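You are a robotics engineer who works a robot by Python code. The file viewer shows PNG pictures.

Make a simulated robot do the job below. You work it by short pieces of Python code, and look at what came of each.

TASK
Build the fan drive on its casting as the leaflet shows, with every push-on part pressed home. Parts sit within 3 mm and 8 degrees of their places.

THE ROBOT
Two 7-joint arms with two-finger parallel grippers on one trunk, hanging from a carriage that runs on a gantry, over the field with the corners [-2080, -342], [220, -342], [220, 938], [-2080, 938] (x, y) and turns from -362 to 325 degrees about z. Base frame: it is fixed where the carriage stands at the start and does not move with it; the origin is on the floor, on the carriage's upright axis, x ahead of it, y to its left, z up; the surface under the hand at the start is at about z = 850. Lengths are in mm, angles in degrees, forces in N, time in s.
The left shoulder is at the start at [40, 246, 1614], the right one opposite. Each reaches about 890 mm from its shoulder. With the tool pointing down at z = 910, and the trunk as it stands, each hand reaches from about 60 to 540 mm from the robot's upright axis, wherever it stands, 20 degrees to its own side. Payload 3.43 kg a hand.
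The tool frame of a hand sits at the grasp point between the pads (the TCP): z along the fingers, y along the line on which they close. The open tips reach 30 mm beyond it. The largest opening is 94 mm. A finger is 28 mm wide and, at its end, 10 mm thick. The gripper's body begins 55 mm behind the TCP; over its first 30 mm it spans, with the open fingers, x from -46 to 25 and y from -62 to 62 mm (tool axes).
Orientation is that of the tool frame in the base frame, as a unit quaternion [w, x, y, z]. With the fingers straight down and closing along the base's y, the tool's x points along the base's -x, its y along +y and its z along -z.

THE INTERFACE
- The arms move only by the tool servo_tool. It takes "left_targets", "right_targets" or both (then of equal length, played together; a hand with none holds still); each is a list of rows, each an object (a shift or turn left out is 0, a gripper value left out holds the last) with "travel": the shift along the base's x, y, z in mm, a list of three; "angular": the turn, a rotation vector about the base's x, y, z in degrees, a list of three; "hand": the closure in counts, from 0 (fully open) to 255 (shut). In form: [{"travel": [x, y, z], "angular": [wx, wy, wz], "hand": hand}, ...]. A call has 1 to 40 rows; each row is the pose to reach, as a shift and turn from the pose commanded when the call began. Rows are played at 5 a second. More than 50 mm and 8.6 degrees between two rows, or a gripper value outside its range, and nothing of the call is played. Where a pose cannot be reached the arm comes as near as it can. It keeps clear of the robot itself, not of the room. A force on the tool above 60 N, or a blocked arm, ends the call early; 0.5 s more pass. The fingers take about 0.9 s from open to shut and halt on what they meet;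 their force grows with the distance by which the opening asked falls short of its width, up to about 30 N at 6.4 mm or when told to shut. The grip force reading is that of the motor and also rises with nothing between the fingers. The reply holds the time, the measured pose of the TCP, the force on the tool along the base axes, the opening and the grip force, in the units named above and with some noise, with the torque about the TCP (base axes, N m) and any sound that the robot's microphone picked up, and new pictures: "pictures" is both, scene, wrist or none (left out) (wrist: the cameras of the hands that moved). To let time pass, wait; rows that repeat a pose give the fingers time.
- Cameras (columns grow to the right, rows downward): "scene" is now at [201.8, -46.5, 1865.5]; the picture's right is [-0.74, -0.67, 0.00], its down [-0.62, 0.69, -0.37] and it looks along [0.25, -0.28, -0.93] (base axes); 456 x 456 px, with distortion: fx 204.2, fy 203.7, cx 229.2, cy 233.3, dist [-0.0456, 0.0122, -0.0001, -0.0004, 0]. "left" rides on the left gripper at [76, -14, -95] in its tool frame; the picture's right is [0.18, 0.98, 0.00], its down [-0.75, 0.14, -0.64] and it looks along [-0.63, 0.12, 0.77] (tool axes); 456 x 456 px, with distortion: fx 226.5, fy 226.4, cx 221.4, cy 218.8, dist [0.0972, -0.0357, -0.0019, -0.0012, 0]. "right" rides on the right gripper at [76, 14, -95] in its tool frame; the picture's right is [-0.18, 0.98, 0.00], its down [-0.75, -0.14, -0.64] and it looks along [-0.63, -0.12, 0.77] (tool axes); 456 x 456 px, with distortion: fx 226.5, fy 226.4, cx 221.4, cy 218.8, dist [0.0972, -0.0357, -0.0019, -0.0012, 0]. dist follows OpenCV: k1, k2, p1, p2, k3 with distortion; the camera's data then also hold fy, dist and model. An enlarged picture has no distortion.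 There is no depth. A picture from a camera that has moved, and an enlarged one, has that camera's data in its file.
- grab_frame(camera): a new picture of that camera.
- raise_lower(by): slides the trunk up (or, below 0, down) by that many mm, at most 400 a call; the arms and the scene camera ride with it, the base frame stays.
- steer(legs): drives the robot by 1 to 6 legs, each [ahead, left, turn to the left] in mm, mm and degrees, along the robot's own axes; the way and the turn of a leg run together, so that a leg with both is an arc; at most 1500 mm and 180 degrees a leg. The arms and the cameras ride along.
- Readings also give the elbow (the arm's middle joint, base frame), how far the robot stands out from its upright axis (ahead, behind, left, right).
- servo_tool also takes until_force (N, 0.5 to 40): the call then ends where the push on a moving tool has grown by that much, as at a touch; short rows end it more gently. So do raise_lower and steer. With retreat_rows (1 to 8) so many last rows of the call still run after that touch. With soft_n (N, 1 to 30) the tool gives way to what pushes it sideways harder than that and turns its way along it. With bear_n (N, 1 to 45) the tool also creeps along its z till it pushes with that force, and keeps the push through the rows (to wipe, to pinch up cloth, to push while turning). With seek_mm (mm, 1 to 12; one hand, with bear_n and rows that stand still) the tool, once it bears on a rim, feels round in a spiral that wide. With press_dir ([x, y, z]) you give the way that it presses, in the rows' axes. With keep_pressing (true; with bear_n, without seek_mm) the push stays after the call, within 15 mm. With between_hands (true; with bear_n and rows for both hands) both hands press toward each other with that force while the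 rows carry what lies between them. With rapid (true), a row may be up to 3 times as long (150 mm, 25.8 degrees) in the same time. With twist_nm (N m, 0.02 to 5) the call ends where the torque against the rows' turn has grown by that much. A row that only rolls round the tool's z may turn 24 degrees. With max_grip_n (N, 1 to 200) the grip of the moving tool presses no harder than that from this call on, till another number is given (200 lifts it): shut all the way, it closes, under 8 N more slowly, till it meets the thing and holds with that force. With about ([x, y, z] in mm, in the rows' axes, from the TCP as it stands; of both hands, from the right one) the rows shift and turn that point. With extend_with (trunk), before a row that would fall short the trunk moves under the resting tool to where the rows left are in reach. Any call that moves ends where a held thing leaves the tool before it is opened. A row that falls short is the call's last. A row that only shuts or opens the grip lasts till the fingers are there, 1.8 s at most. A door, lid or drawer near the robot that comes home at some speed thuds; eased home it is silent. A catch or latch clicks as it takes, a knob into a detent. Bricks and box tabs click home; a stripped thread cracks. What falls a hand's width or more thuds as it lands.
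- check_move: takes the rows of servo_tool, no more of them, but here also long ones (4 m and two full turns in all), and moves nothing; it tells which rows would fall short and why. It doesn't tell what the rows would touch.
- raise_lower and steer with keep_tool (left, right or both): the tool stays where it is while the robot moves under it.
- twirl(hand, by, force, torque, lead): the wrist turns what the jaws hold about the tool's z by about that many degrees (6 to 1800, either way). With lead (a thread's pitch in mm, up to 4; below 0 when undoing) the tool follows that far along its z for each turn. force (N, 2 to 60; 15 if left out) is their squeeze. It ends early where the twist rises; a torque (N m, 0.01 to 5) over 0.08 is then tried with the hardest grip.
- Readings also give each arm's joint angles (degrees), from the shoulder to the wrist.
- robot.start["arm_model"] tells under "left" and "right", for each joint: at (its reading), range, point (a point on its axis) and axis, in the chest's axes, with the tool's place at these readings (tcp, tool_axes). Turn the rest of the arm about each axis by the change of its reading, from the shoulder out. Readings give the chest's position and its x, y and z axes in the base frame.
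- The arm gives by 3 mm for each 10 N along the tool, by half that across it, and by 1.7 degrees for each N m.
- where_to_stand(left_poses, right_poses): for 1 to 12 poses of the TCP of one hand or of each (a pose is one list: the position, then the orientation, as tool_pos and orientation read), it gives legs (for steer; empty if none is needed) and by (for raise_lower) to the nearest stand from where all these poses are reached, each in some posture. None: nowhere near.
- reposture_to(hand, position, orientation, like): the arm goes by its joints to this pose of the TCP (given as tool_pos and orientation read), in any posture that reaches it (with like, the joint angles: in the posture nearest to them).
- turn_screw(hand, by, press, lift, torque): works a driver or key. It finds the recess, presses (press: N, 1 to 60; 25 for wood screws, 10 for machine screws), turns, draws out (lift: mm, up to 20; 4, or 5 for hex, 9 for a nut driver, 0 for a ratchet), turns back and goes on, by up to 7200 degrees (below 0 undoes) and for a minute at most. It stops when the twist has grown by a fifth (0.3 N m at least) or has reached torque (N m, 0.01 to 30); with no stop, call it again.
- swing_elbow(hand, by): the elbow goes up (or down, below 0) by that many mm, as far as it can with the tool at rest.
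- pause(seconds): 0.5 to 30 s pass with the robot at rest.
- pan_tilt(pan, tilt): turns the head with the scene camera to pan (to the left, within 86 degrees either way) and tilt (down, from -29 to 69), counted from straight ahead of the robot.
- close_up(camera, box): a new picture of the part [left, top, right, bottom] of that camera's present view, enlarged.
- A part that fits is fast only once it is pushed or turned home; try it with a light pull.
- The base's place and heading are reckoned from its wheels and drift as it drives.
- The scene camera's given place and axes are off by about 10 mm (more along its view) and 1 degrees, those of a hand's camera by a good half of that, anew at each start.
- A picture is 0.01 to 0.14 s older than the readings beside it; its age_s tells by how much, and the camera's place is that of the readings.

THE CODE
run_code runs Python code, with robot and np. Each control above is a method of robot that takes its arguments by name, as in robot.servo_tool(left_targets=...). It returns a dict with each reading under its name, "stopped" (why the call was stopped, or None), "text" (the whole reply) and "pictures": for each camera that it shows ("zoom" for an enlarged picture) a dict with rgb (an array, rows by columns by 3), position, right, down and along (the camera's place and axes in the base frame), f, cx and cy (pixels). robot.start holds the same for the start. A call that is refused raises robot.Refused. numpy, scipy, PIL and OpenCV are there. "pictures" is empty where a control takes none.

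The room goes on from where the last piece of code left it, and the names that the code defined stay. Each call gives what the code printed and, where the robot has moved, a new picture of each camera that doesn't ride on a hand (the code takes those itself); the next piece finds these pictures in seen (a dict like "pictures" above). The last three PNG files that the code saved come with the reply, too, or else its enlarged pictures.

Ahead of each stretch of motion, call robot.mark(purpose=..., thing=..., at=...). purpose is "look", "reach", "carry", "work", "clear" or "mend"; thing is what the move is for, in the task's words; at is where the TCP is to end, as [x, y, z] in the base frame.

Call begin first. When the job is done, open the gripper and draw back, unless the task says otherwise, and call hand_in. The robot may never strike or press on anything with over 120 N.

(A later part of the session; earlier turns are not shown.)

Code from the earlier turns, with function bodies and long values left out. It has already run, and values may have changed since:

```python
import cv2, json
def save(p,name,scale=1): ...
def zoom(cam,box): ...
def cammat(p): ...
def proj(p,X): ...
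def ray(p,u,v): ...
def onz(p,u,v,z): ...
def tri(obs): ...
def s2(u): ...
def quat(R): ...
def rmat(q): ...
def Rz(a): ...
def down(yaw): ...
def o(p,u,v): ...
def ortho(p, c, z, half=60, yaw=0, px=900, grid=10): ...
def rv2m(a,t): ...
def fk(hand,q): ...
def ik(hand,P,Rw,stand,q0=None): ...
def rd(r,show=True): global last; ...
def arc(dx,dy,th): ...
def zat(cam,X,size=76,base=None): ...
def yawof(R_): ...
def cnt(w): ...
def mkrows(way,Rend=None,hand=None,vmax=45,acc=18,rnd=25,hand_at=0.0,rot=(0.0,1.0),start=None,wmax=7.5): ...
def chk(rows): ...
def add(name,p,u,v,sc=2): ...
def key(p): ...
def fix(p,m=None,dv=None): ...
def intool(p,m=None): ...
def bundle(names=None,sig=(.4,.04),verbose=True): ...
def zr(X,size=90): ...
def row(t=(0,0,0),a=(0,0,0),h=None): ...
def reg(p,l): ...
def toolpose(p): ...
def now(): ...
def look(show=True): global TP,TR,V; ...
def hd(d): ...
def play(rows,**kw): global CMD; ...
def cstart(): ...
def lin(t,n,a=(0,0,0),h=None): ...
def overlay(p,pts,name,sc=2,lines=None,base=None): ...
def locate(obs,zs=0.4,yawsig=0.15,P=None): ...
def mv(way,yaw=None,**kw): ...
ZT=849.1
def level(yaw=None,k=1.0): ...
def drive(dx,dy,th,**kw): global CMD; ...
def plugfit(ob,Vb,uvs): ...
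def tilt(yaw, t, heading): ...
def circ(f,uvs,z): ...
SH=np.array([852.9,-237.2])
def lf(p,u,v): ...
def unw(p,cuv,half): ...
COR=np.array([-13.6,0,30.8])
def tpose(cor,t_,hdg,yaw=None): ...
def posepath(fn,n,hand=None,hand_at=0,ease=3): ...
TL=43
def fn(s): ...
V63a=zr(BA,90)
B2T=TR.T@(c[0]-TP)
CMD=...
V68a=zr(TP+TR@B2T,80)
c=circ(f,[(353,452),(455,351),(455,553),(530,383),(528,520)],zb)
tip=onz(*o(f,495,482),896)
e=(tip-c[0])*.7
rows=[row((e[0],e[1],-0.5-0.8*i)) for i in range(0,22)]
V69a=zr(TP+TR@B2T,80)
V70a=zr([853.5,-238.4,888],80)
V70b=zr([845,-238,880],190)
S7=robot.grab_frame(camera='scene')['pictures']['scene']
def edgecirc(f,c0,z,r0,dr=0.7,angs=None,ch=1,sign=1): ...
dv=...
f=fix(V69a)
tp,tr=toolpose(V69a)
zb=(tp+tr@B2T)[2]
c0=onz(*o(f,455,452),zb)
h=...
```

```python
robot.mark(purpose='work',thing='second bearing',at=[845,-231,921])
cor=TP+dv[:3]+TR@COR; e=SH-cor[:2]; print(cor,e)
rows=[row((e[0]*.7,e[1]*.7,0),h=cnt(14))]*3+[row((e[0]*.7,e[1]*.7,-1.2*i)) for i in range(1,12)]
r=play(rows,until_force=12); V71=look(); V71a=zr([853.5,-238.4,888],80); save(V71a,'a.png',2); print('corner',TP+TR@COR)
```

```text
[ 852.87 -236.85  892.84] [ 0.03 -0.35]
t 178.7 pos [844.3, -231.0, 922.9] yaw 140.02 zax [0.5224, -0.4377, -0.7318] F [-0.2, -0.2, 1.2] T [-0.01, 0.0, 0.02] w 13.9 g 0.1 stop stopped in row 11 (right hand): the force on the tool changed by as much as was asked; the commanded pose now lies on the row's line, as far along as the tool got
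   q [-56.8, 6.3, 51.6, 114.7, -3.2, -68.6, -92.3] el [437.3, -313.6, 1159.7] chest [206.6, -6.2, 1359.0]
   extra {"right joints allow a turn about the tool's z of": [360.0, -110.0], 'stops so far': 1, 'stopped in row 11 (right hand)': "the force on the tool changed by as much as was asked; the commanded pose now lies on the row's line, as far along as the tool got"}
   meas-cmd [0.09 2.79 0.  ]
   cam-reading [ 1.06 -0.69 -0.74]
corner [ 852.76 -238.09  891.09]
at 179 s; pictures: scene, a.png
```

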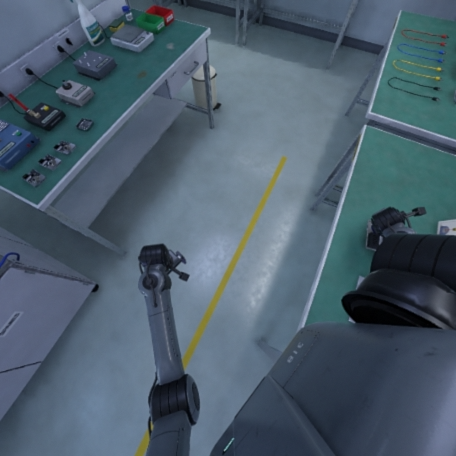

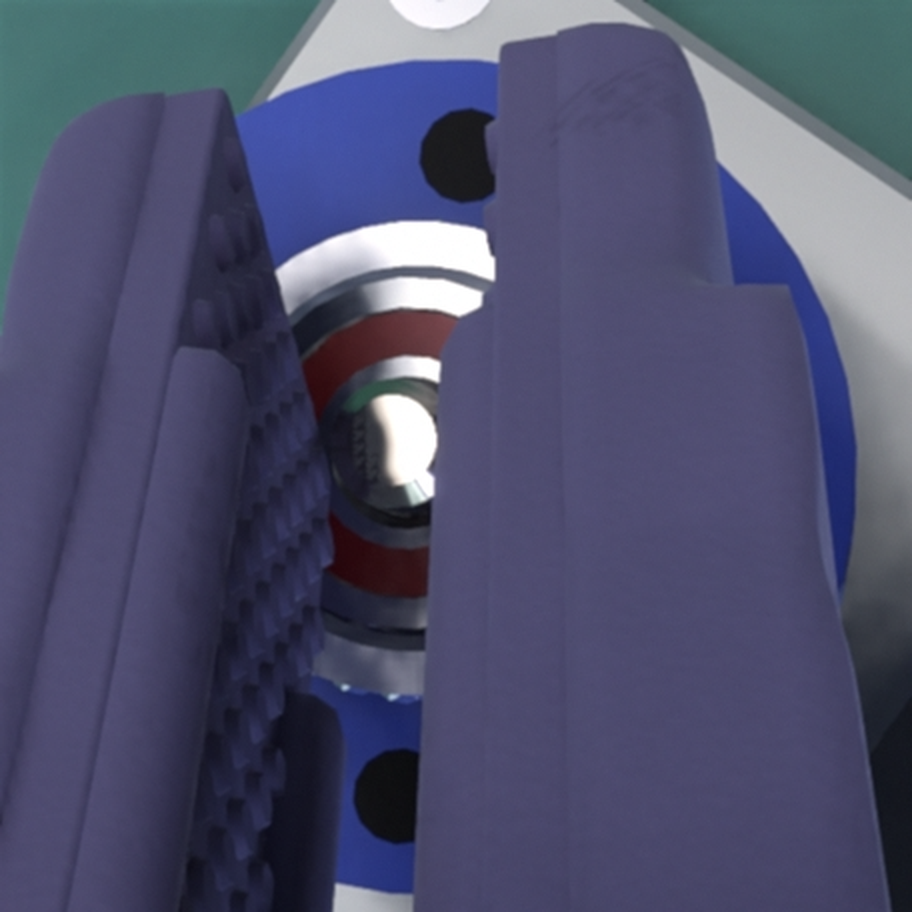

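```python
CAP=np.array([972.7,-295.0,860])
P0=now()[0]; pts=np.array([P0,P0+[0,0,30],P0+[15,-5,40],[CAP[0],CAP[1],950],[CAP[0],CAP[1],903]])
from math import comb
def bez(pts,s): n=len(pts)-1; return sum(comb(n,i)*s**i*(1-s)**(n-i)*pts[i] for i in range(n+1))
def fn(s):
    u=np.clip((s-.12)/.8,0,1); return bez(pts,s), tilt(140-40*u,TL*(1-u),-40)
for s_ in np.linspace(0,1,11): P,R_=fn(s_); print(np.round(P+R_@COR,0),end=' ')
rows=posepath(fn,13,hand=cnt(34)); t=chk(rows)
if 'every row' in t:
    robot.mark(purpose='reach',thing='cap',at=[972.7,-295,883])
    r=play(rows); V72=look(); V72a=zr(CAP-[0,0,4],80); save(V72,'a.png',2); save(V72a,'b.png',2)
```

```text
[ 853. -238.  891.] [ 854. -239.  902.] [ 857. -238.  909.] [ 865. -240.  915.] [ 877. -243.  917.] [ 893. -249.  918.] [ 912. -257.  915.] [ 932. -266.  910.] [ 951. -273.  901.] [ 965. -279.  889.] [ 970. -282.  872.] max step [23.9  7.1] 7.1
13 rows: every row is in reach
t 181.6 pos [973.5, -297.3, 901.1] yaw 99.98 zax [0.0, -0.0, -1.0] F [0.0, 0.0, -0.1] T [-0.03, 0.0, -0.03] w 34.0 g 0.0 stop None
   q [-8.9, 35.2, 108.1, 56.9, -28.3, -93.4, -102.7] el [649.1, -146.5, 1103.3] chest [206.6, -6.2, 1359.1]
   extra {"right joints allow a turn about the tool's z of": [360.0, -160.0], 'stops so far': 1}
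   meas-cmd [ 0.89  0.49 -1.9 ]
   cam-reading [-1.23  0.9   0.41]
at 182 s; pictures: scene, a.png, b.png
```

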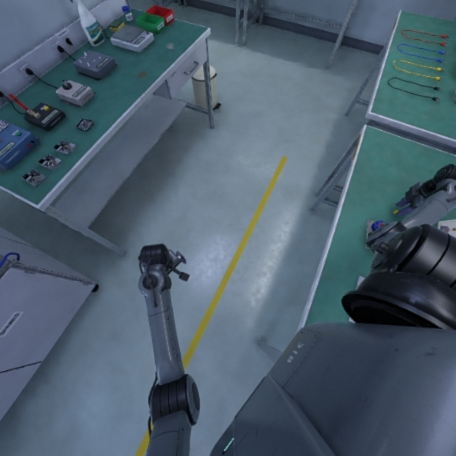

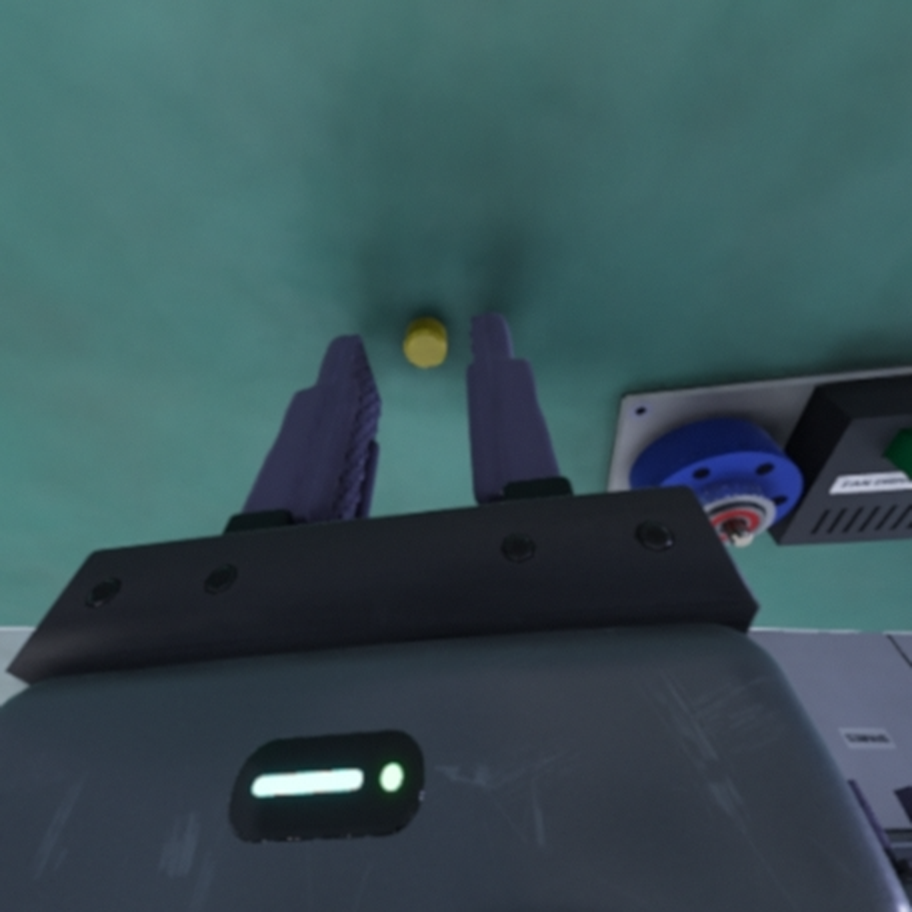

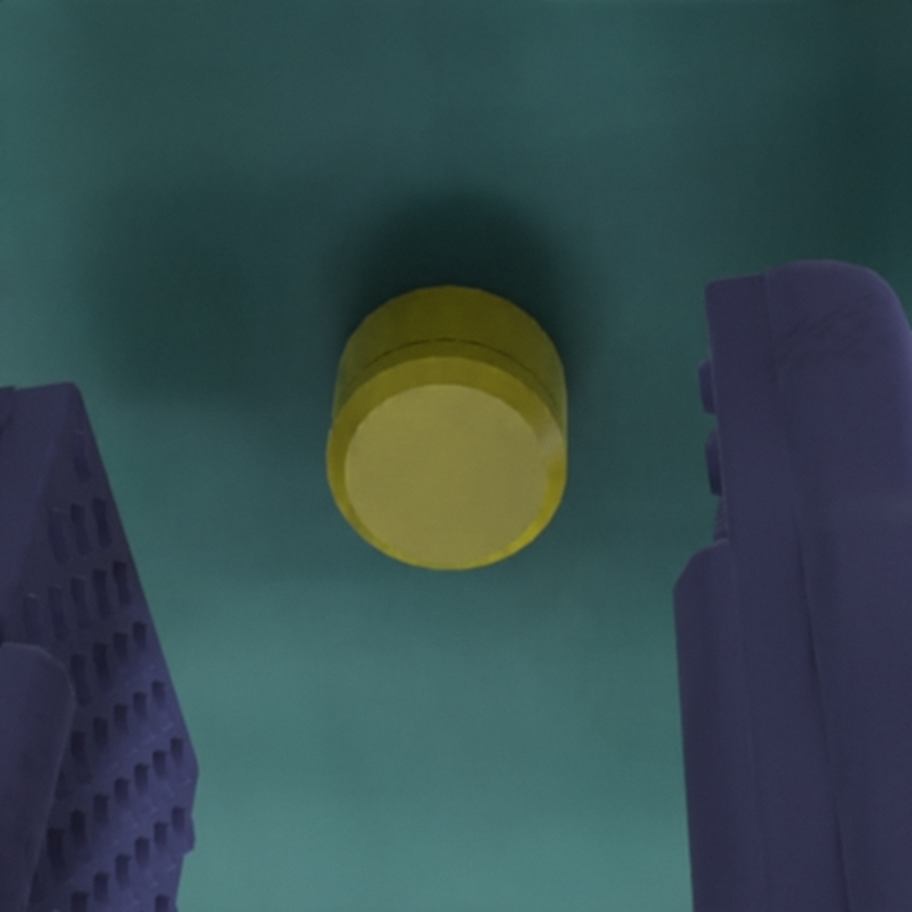

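```python
V72b=zoom('right',[305,185,415,295]); save(V72b,'a.png',2)
f=fix(V72a)
cb=circ(f,[(337,372),(355,330),(400,296),(450,286),(500,297),(540,325),(563,370)],ZT); print(cb)
for z in (859,860,861): print(circ(f,[(345,473),(440,384),(548,473),(450,563)],z),circ(f,[(326,466),(442,356),(567,466),(450,570)],z-1.3))
c=circ(f,[(345,473),(440,384),(548,473),(450,563)],860)[0]
d=np.r_[c[:2],882.8]-TP; print(d)
assert np.linalg.norm(d[:2])<7
r=play([row(d*[.6,.6,.2]),row(d*[1,1,.55]),row(d*[1,1,.85]),row(d),row(d,h=255)]); V73=look()
V73a=zr(TP-[0,0,27],80); save(V73a,'b.png',2)
```

```text
(array([ 973.25, -295.43,  849.1 ]), 15.05, 0.02)
(array([ 973.22, -294.98,  859.  ]), 12.67, 0.01) (array([ 973.27, -294.91,  857.7 ]), 15.17, 0.0)
(array([ 973.17, -295.55,  860.  ]), 12.58, 0.01) (array([ 973.22, -295.48,  858.7 ]), 15.07, 0.0)
(array([ 973.13, -296.12,  861.  ]), 12.5, 0.01) (array([ 973.18, -296.04,  859.7 ]), 14.96, 0.0)
[ -0.33   1.75 -18.3 ]
t 183.5 pos [973.2, -294.1, 883.7] yaw 100.07 zax [0.0, -0.0, -1.0] F [0.6, -0.1, 0.1] T [0.01, 0.02, 0.0] w 14.0 g 30.1 stop None
   q [-9.7, 35.0, 106.8, 54.1, -27.6, -90.3, -102.5] el [648.9, -150.2, 1102.5] chest [206.5, -6.1, 1359.1]
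   extra {"right joints allow a turn about the tool's z of": [360.0, -170.0], 'stops so far': 1}
   meas-cmd [ 0.92  1.94 -1.  ]
   cam-reading [-1.59 -1.18 -0.38]
at 184 s; pictures: scene, a.png, b.png
```

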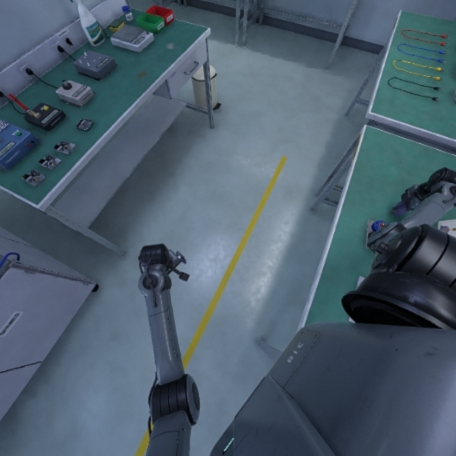

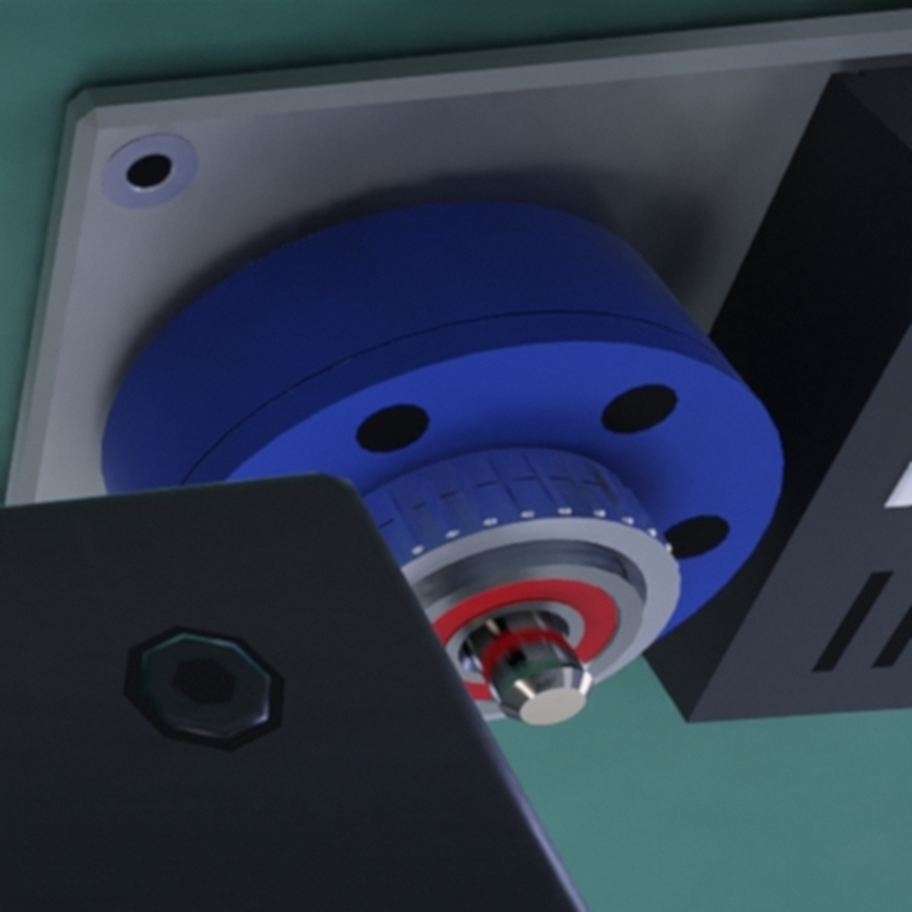

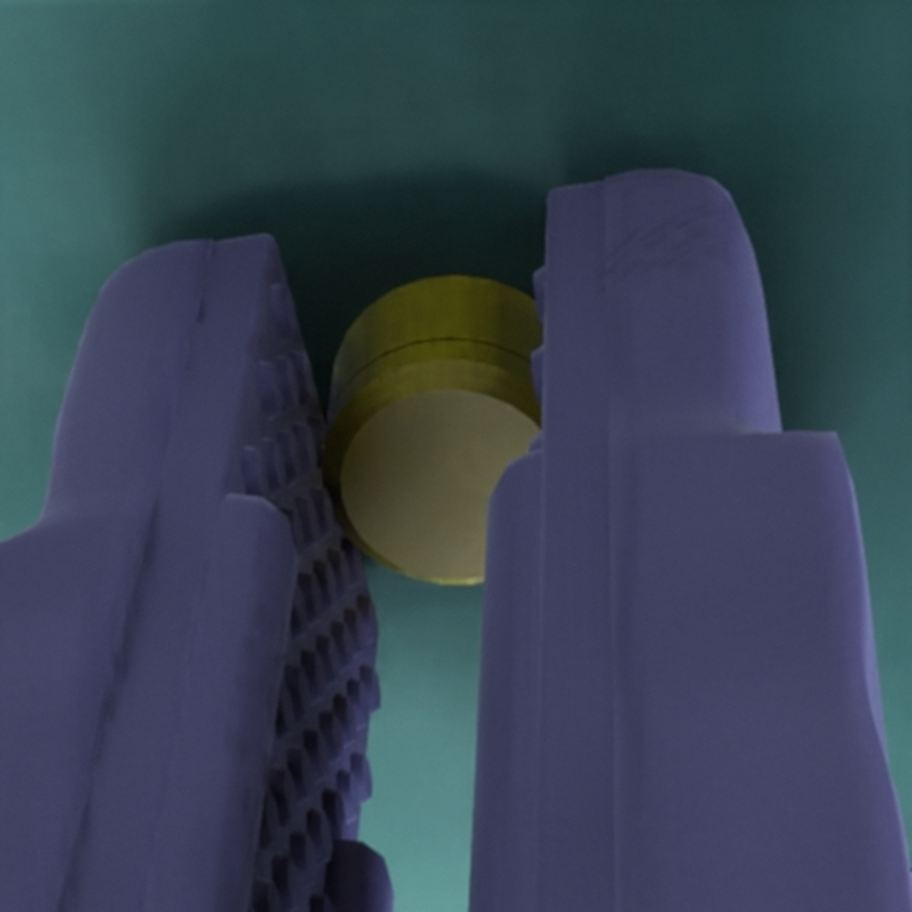

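```python
t=intool(V73a); ut=[(341,485),(372,420),(445,389),(510,405),(538,430),(372,550),(440,579),(484,576)]; ub=[(331,380),(348,328),(395,289),(455,275),(505,285),(535,302)]
for z in (22.7,23.7,24.7): print(circ(t,ut,z),circ(t,ub,z+10.9))
CT=circ(t,ub,34.6)[0]
T=SH+[0.6,-1.0]-(down(95)@CT)[:2]
robot.mark(purpose='carry',thing='cap',at=[float(T[0]),float(T[1]),925])
rows=mv([[CMD[0]-5,CMD[1]+2,945],[T[0]-.5,T[1]-1.8,940]],95,acc=11,rot=(.1,.9),rnd=28); t=chk(rows)
if 'every row' in t:
    r=play(rows); V74=look()
    V74a=zr([838,-245,878],190); V74b=zr([853,-243,890],100); save(V74a,'a.png',2); save(V74b,'b.png',2)
```

```text
(array([ 0.36,  0.04, 22.7 ]), 12.47, 0.07) (array([ 0.3, -0.1, 33.6]), 14.95, 0.03)
(array([-0.26, -0.13, 23.7 ]), 12.57, 0.07) (array([-0.27, -0.26, 34.6 ]), 15.06, 0.03)
(array([-0.88, -0.29, 24.7 ]), 12.67, 0.07) (array([-0.84, -0.41, 35.6 ]), 15.17, 0.03)
8 rows: every row is in reach
t 185.5 pos [853.1, -239.1, 939.2] yaw 95.27 zax [0.0015, -0.0013, -1.0] F [0.1, 0.7, -0.4] T [0.01, 0.02, 0.02] w 13.9 g 29.9 stop None
   q [7.1, 15.1, 113.0, 97.4, -34.4, -112.2, -101.8] el [573.5, -47.3, 1038.6] chest [206.4, -6.1, 1359.1]
   extra {"right joints allow a turn about the tool's z of": [80.0, -80.0], 'stops so far': 1}
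   meas-cmd [ 0.33  1.19 -0.8 ]
   cam-reading [ 0.11  0.52 -0.53]
at 186 s; pictures: scene, a.png, b.png
```

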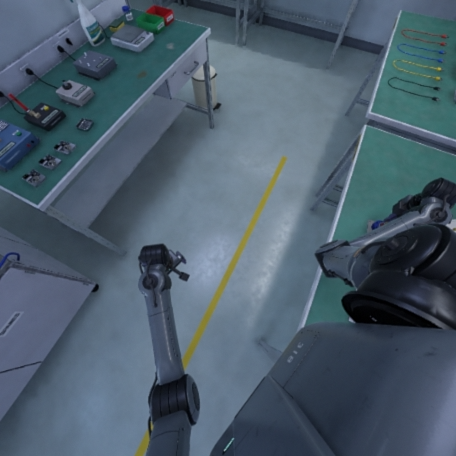

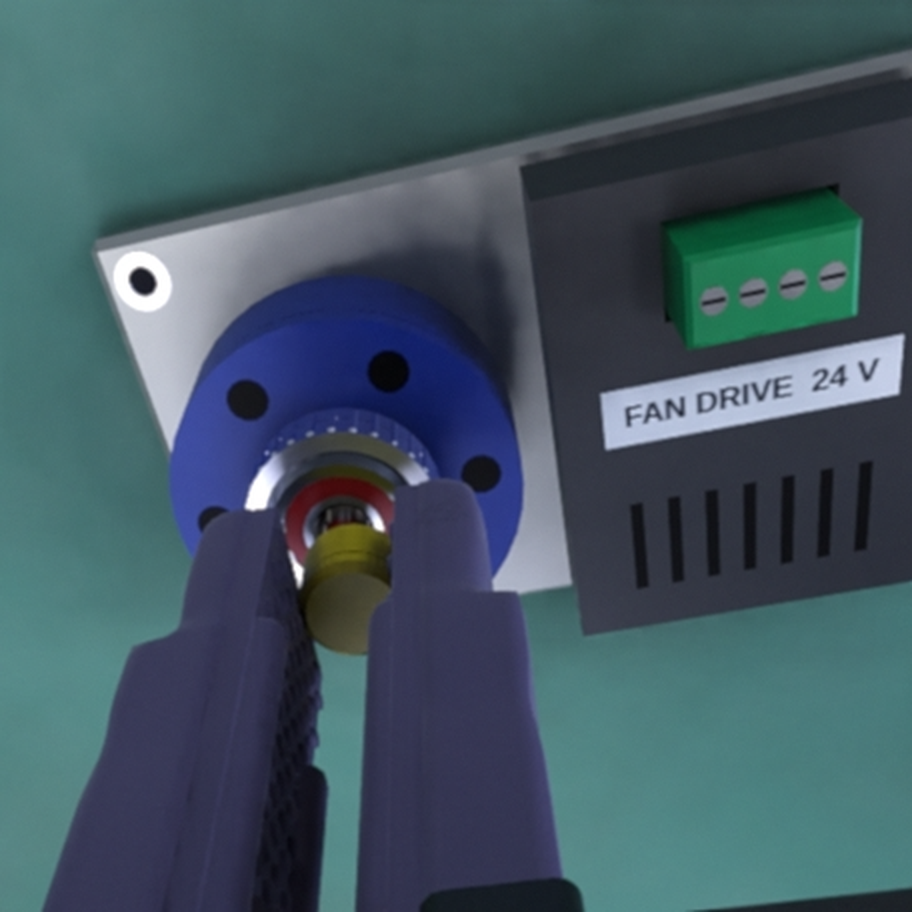

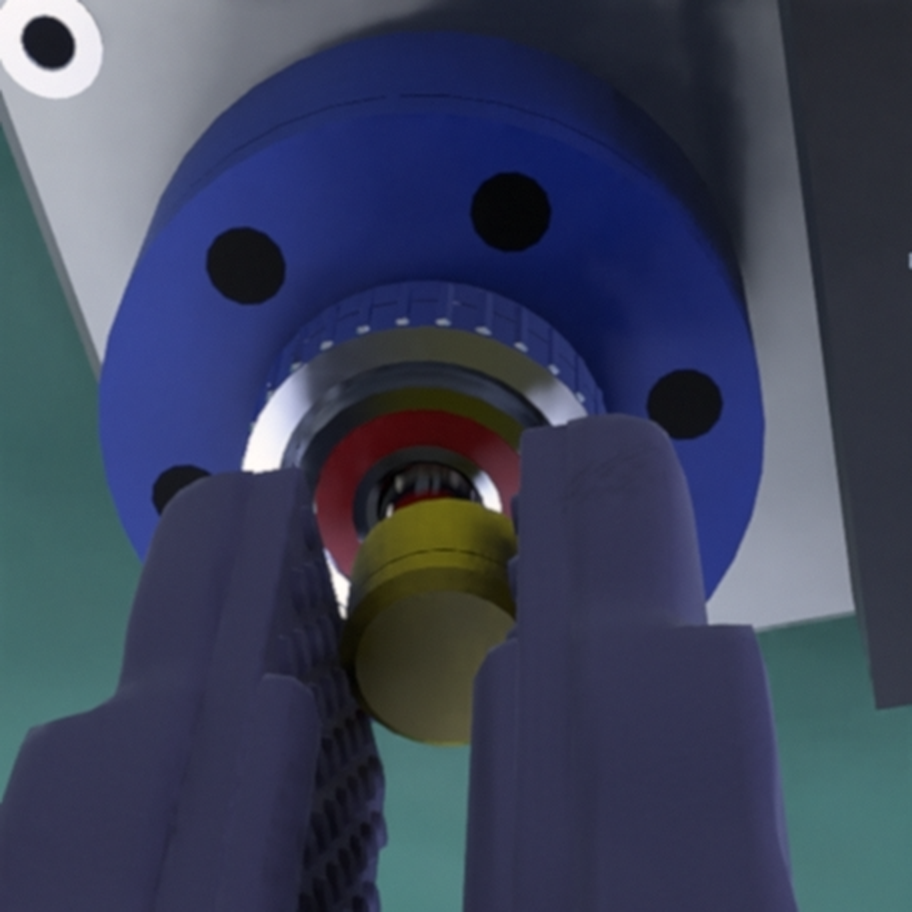

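```python
dv=locate([('scr2',V74b,48,43),('CV3',V74b,875,710),('L4',V74a,599,394),('L3',V74a,606,451),('L1',V74a,904,335),('L2',V74a,899,394),('CV4',V74a,528,202)],zs=1.5,yawsig=1.5)
f=fix(V74b,None,dv)
print('holes',circ(f,[(246,265),(511,211),(685,404),(187,497)],879))
for z in (889,890): print('bearing',circ(f,[(316,505),(340,445),(420,408),(490,428),(517,455),(335,565)],z))
t=intool(V74b); print(circ(t,[(356,665),(440,590),(512,618),(380,718),(440,741),(468,740)],23.7),circ(t,[(354,560),(385,516),(445,498),(512,518)],34.6))
X=TP+dv[:3]+Rz(dv[5])@TR@CT; e=SH-X[:2]; print(X,e)
assert np.linalg.norm(e)<4
d=np.r_[e,898.0-X[2]]
r=play([row(d*[.7,.7,.15]),row(d*[1,1,.5]),row(d*[1,1,.8]),row(d)],until_force=2.5); V75=look()
V75a=zr([838,-245,878],190); V75b=zr([853,-243,890],100); save(V75a,'a.png',2); save(V75b,'b.png',2)
```

```text
view shift [-3.06  0.79 -2.28 -0.24] -> tool [ 850.04 -238.31  936.92] res [ 0.5 -0.3  1.5  1.  -0.9 -0.1 -1.7 -0.5 -0.6 -0.3 -0.8  0.5  0.6 -0.7
 -1.5 -0.2]
holes (array([ 852.68, -237.7 ,  879.  ]), 42.68, 0.03)
bearing (array([ 852.66, -237.46,  889.  ]), 17.83, 0.07)
bearing (array([ 852.55, -237.99,  890.  ]), 17.71, 0.07)
(array([-0.18, -0.12, 23.7 ]), 12.59, 0.05) (array([-0.04, -0.12, 34.6 ]), 14.82, 0.04)
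[ 850.32 -238.06  902.32] [2.58 0.86]
t 186.7 pos [857.3, -236.6, 935.1] yaw 94.62 zax [0.0, -0.0, -1.0] F [0.3, -0.6, -0.7] T [0.0, 0.0, 0.01] w 13.9 g 30.1 stop None
   q [6.5, 15.2, 112.5, 96.2, -34.1, -111.2, -100.8] el [573.9, -45.9, 1038.9] chest [206.4, -6.1, 1359.1]
   extra {"right joints allow a turn about the tool's z of": [80.0, -80.0], 'stops so far': 1}
   meas-cmd [ 1.95  2.83 -0.58]
   cam-reading [-1.35 -1.7  -1.1 ]
at 187 s; pictures: scene, a.png, b.png
```

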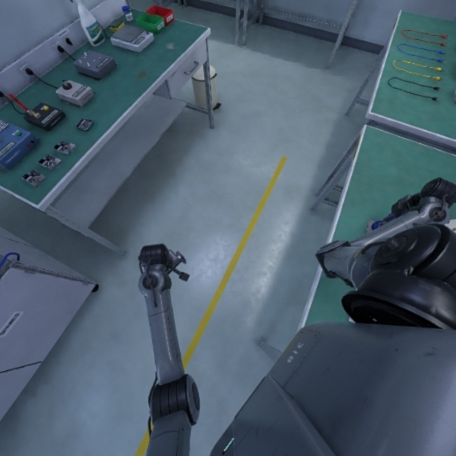

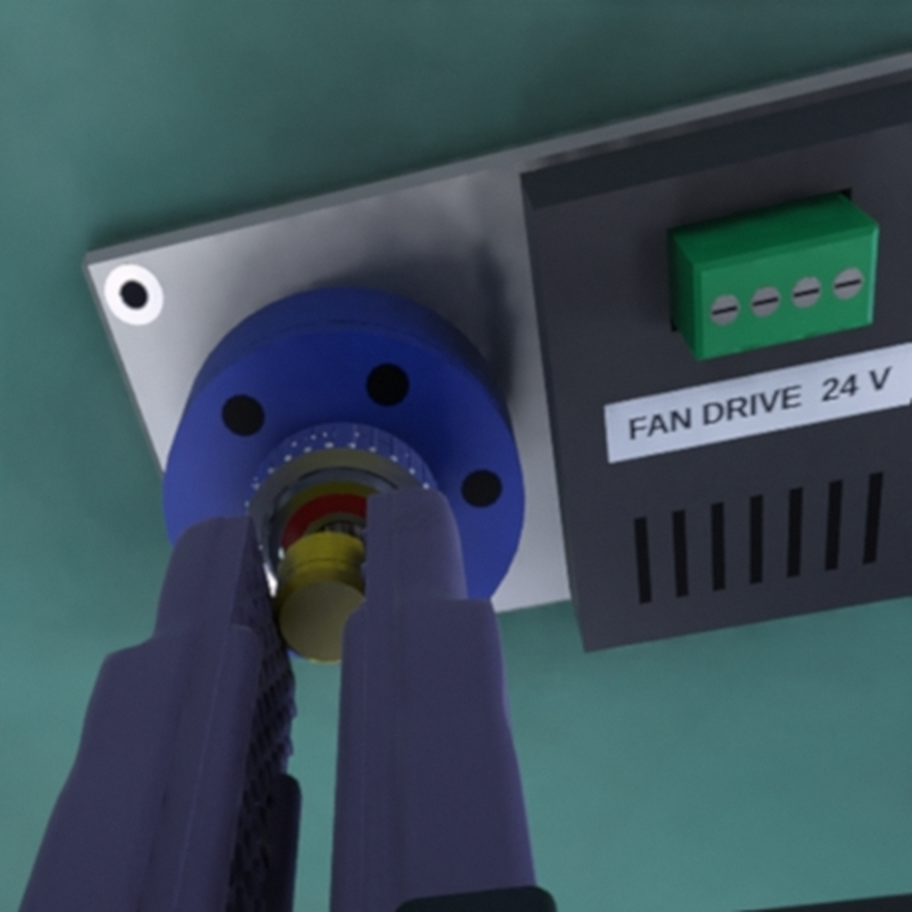

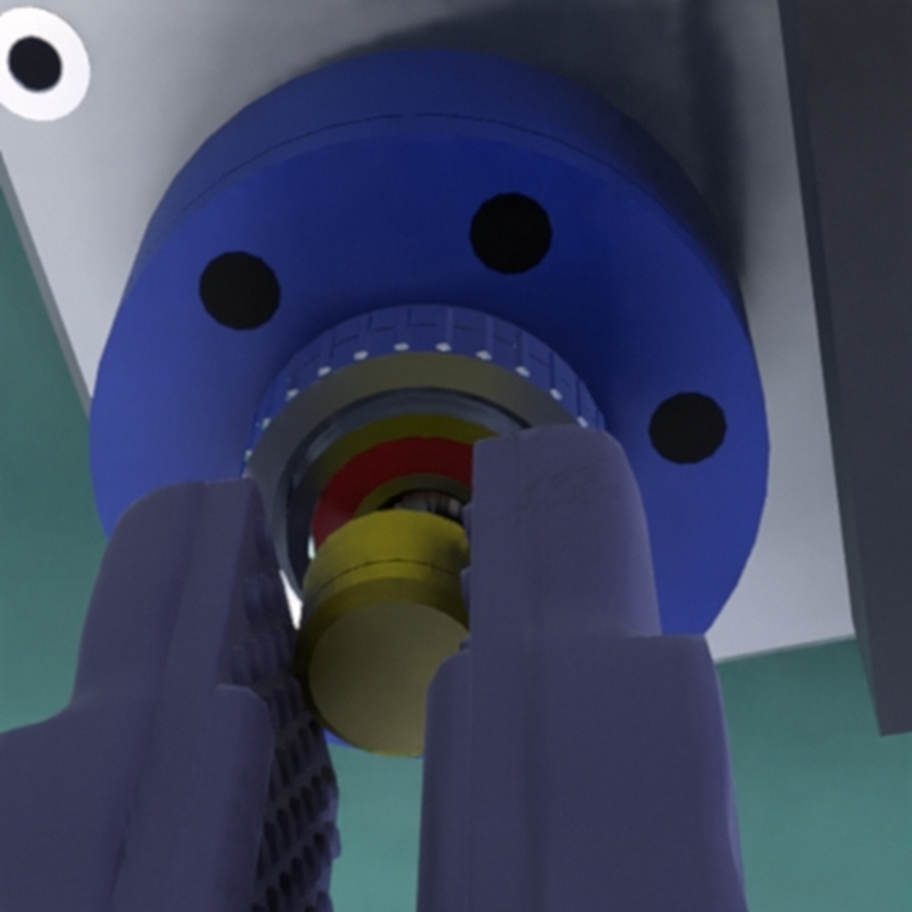

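```python
dv=locate([('scr2',V75b,35,64),('CV3',V75b,880,736),('L4',V75a,603,404),('L3',V75a,610,463),('CV4',V75a,529,210)],zs=1.5,yawsig=1.5)
X=TP+dv[:3]+Rz(dv[5])@TR@CT; e=SH-X[:2]; print(X,e)
f=fix(V75b,None,dv)
H=[onz(*o(f,u,v),879) for u,v in [(240,290),(511,233),(688,428)]]; print(H)
look(); save(V,'a.png',2)
Z=zr([852.9,-237.2,896],80); save(Z,'b.png',2); save(V75b,'c.png',2)
```

```text
view shift [-3.31 -1.47 -2.08 -0.16] -> tool [ 853.99 -238.07  933.02] res [ 0.4  0.1  0.8  0.1 -1.4  0.5 -2.3 -0.4  1.5 -0.7 -1.4 -0.1]
[ 854.22 -237.78  898.42] [-1.32  0.58]
[array([ 865.5 , -254.76,  879.  ]), array([ 844.35, -257.32,  879.  ]), array([ 831.53, -240.3 ,  879.  ])]
   cam-reading [-1.35 -1.7  -1.1 ]
at 187 s; pictures: a.png, b.png, c.png
```

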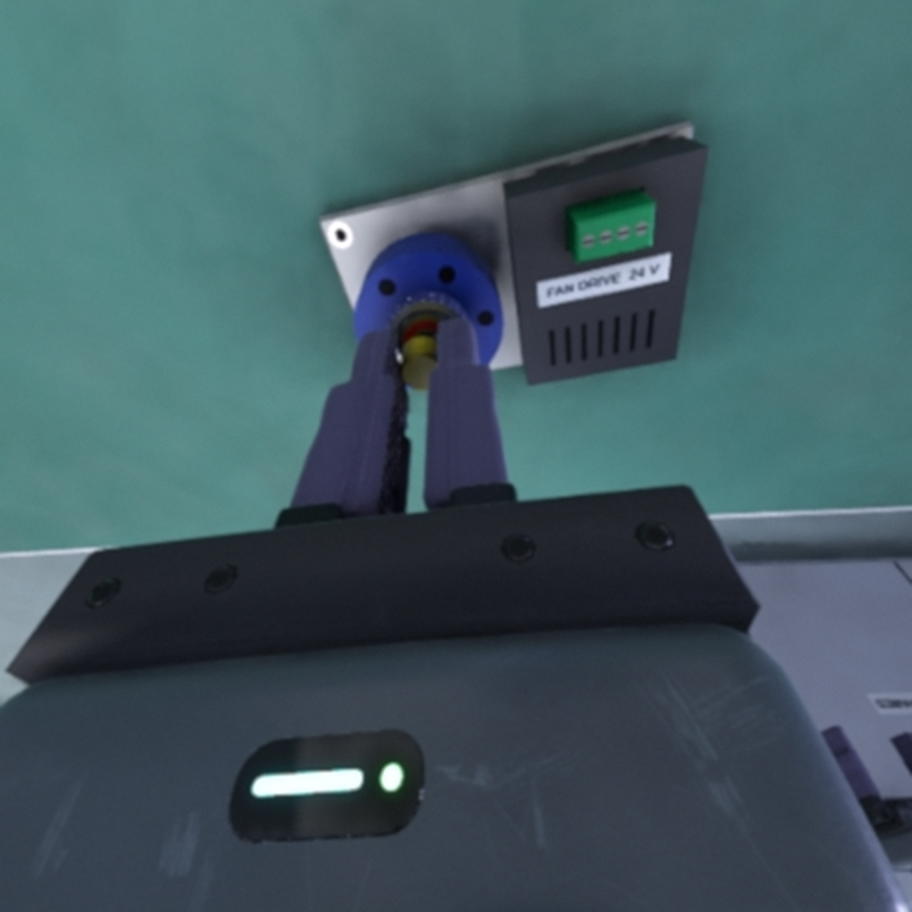

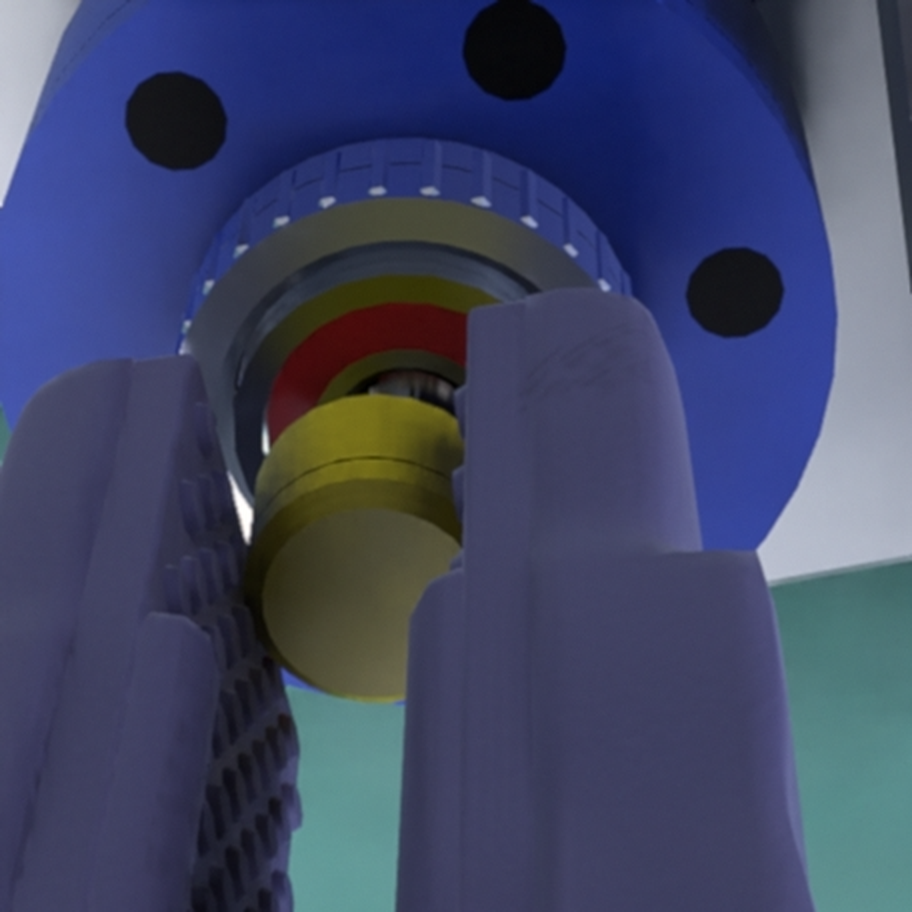

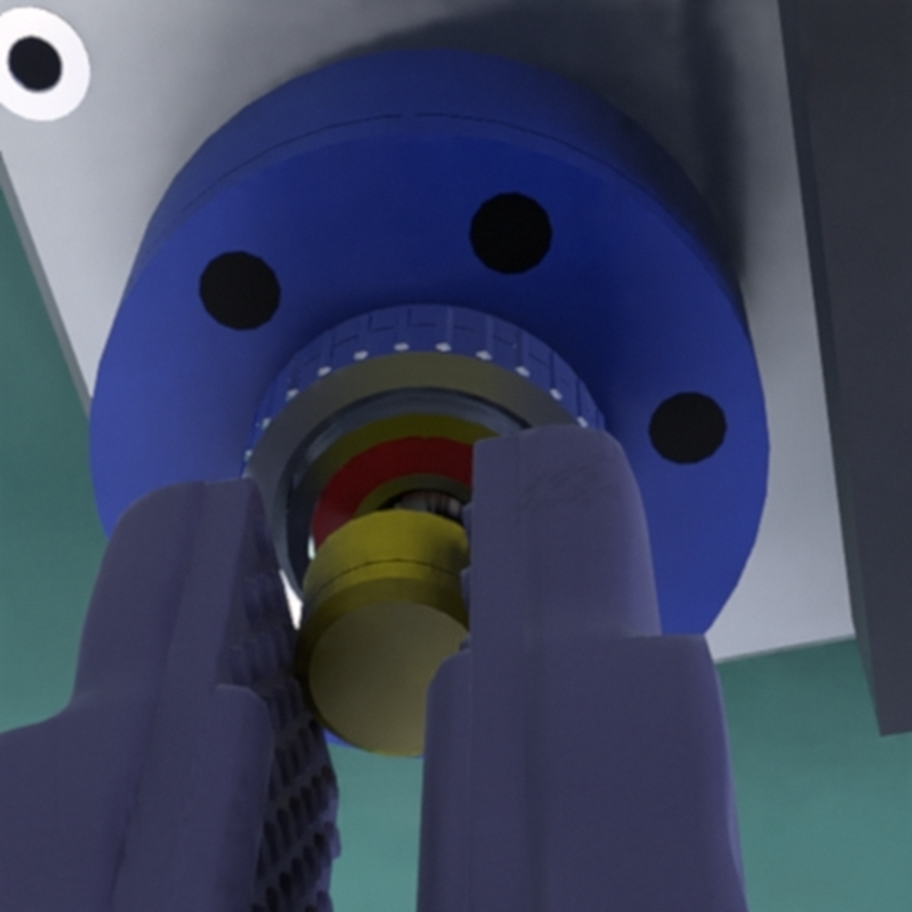

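```python
robot.mark(purpose='carry',thing='yellow cap',at=[855.9,-236.4,926])
r=play([row([-0.55,0.1,-0.4]),row([-1.1,0.2,-0.8])])
look()
V76b=zr([852.9,-237.2,886],110); V76a=zr([800,-245,874],110)
save(V76b,'a.png',2); save(V76a,'b.png',2)
```

```text
t 187.5 pos [854.8, -236.6, 933.3] yaw 94.62 zax [0.0, -0.0, -1.0] F [-0.3, -0.1, 0.0] T [-0.02, 0.03, 0.01] w 14.0 g 29.9 stop None
   q [6.6, 15.0, 112.6, 96.6, -34.1, -111.2, -101.0] el [575.8, -47.6, 1041.4] chest [206.4, -6.1, 1359.1]
   extra {"right joints allow a turn about the tool's z of": [80.0, -80.0], 'stops so far': 1}
   meas-cmd [ 0.55  2.63 -1.58]
   cam-reading [ 0.03 -0.34  0.07]
at 188 s; pictures: scene, a.png, b.png
```

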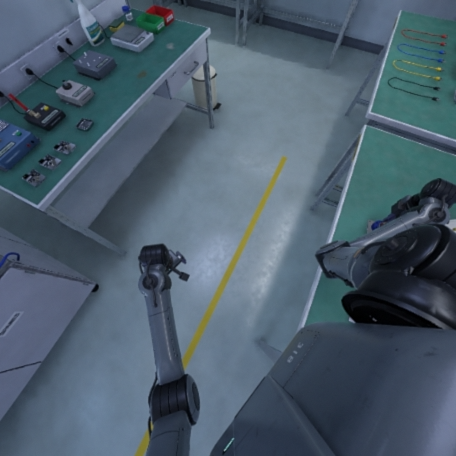

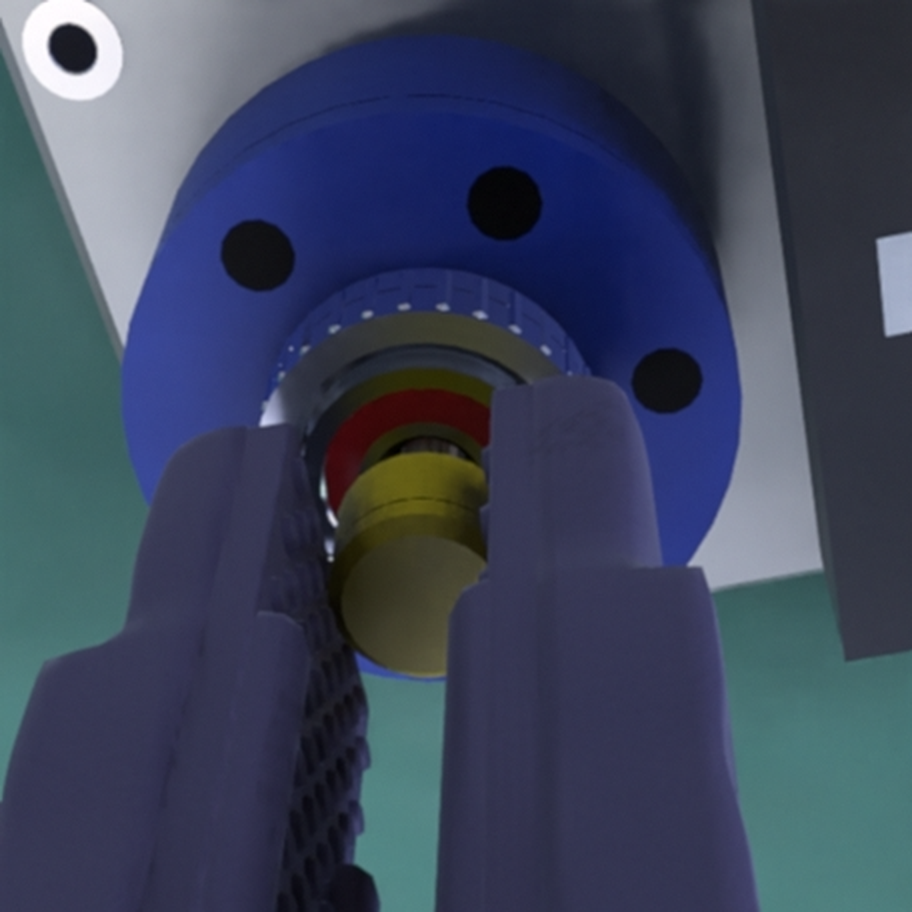

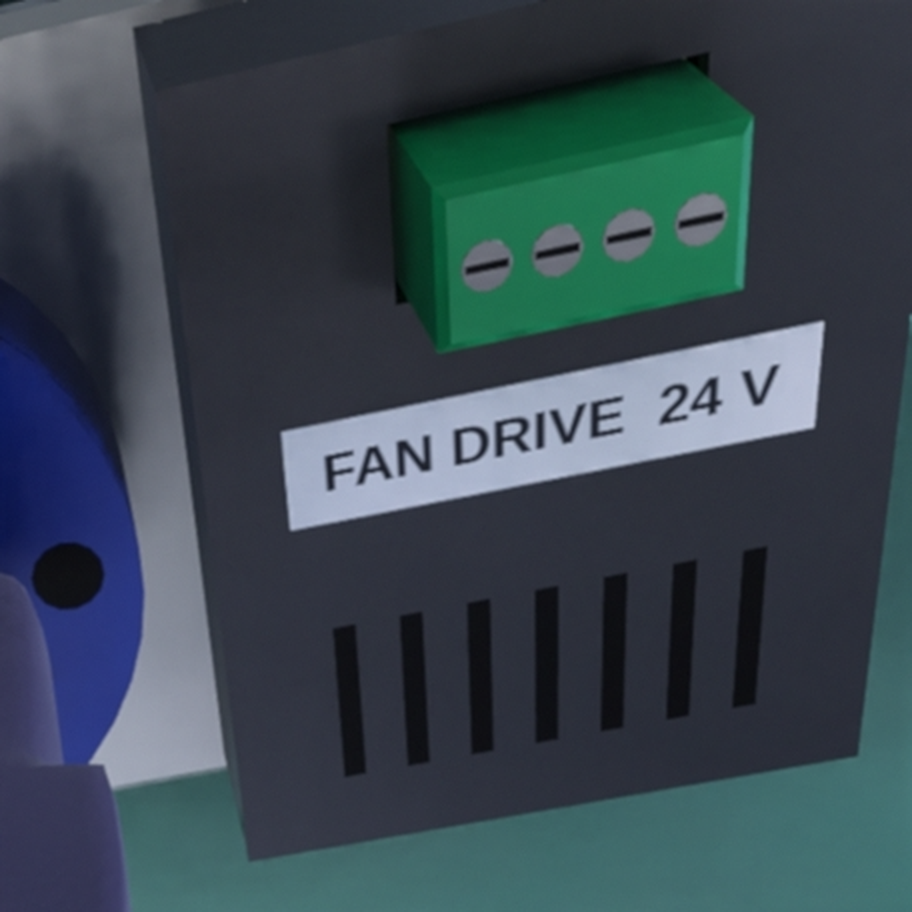

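```python
dv=locate([('scr2',V76b,72,49),('CV3',V76a,249,860),('L4',V76a,281,432),('L3',V76a,291,531),('L1',V76a,824,321),('L2',V76a,815,427),('CV2',V76a,858,755)],zs=1.5,yawsig=1.5)
X=TP+dv[:3]+Rz(dv[5])@TR@CT; e=SH-X[:2]; print(X,e)
f=fix(V76b,None,dv)
H=[onz(*o(f,u,v),879) for u,v in [(258,255),(504,203),(667,380)]]; print(H, H[0]+H[2]-H[1])
```

```text
view shift [-2.27 -1.27 -0.96 -0.08] -> tool [ 852.53 -237.87  932.34] res [ 1.8 -0.6  2.   0.8 -1.9 -0.9 -2.2 -0.6  0.  -0.7 -0.8  0.4  1.5  1.8
 -0.6 -0.1]
[ 852.77 -237.58  897.74] [0.13 0.38]
[array([ 865.74, -254.73,  879.  ]), array([ 844.7 , -257.32,  879.  ]), array([ 831.84, -240.4 ,  879.  ])] [ 852.89 -237.81  879.  ]
at 188 s; pictures: none, as the robot has not moved
```

```python
robot.mark(purpose='work',thing='yellow cap',at=[855,-236.6,925.5])
r=play([row([0,0,-0.8*(i+1)]) for i in range(17)],until_force=10,soft_n=1.5)
print(r['text'][-600:])
look()
V77b=zr([852.9,-237.2,886],110); V77a=zr([800,-245,874],120)
save(V77b,'a.png',2); save(V77a,'b.png',2)
```

```text
t 191.3 pos [856.2, -236.7, 924.7] yaw 94.62 zax [0.0014, 0.0015, -1.0] F [0.8, 0.3, 0.2] T [0.04, -0.01, -0.02] w 13.9 g 30.2 stop stopped in row 17 (right hand): the force on the tool changed by as much as was asked; the commanded pose now lies on the row's line, as far along as the tool got
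   q [6.1, 14.4, 112.5, 95.6, -34.1, -109.9, -100.6] el [567.5, -49.5, 1038.4] chest [206.6, -6.1, 1359.0]
   extra {"right joints allow a turn about the tool's z of": [80.0, -90.0], 'heard': 'snap', 'stops so far': 1, 'stopped in row 17 (right hand)': "the force on the tool changed by as much as was asked; the commanded pose now lies on the row's line, as far along as the tool got"}
   meas-cmd [1.95 2.53 0.  ]
.6, -34.1, -109.9, -100.6]
right_elbow: [567.5, -49.5, 1038.4]
right joints allow a turn about the tool's z of: [80.0, -90.0]
trunk travel left (down, up): [-512.0, 269.0]
robot x, y, heading: [207.5, -8.8, 73.7]
stands out: [517.0, 141.0, 312.0, 741.0]
chest position: [206.6, -6.1, 1359.0]
chest axes: [[0.2801, 0.96, 0.0002], [-0.96, 0.2801, -0.0001], [-0.0002, -0.0001, 1.0]]
head pan, tilt: [-48.1, 68.0]
heard: snap
stops so far: 1
stopped in row 17 (right hand): the force on the tool changed by as much as was asked; the commanded pose now lies on the row's line, as far along as the tool got
   cam-reading [-1.08 -0.17  1.25]
at 191 s; pictures: scene, a.png, b.png
```

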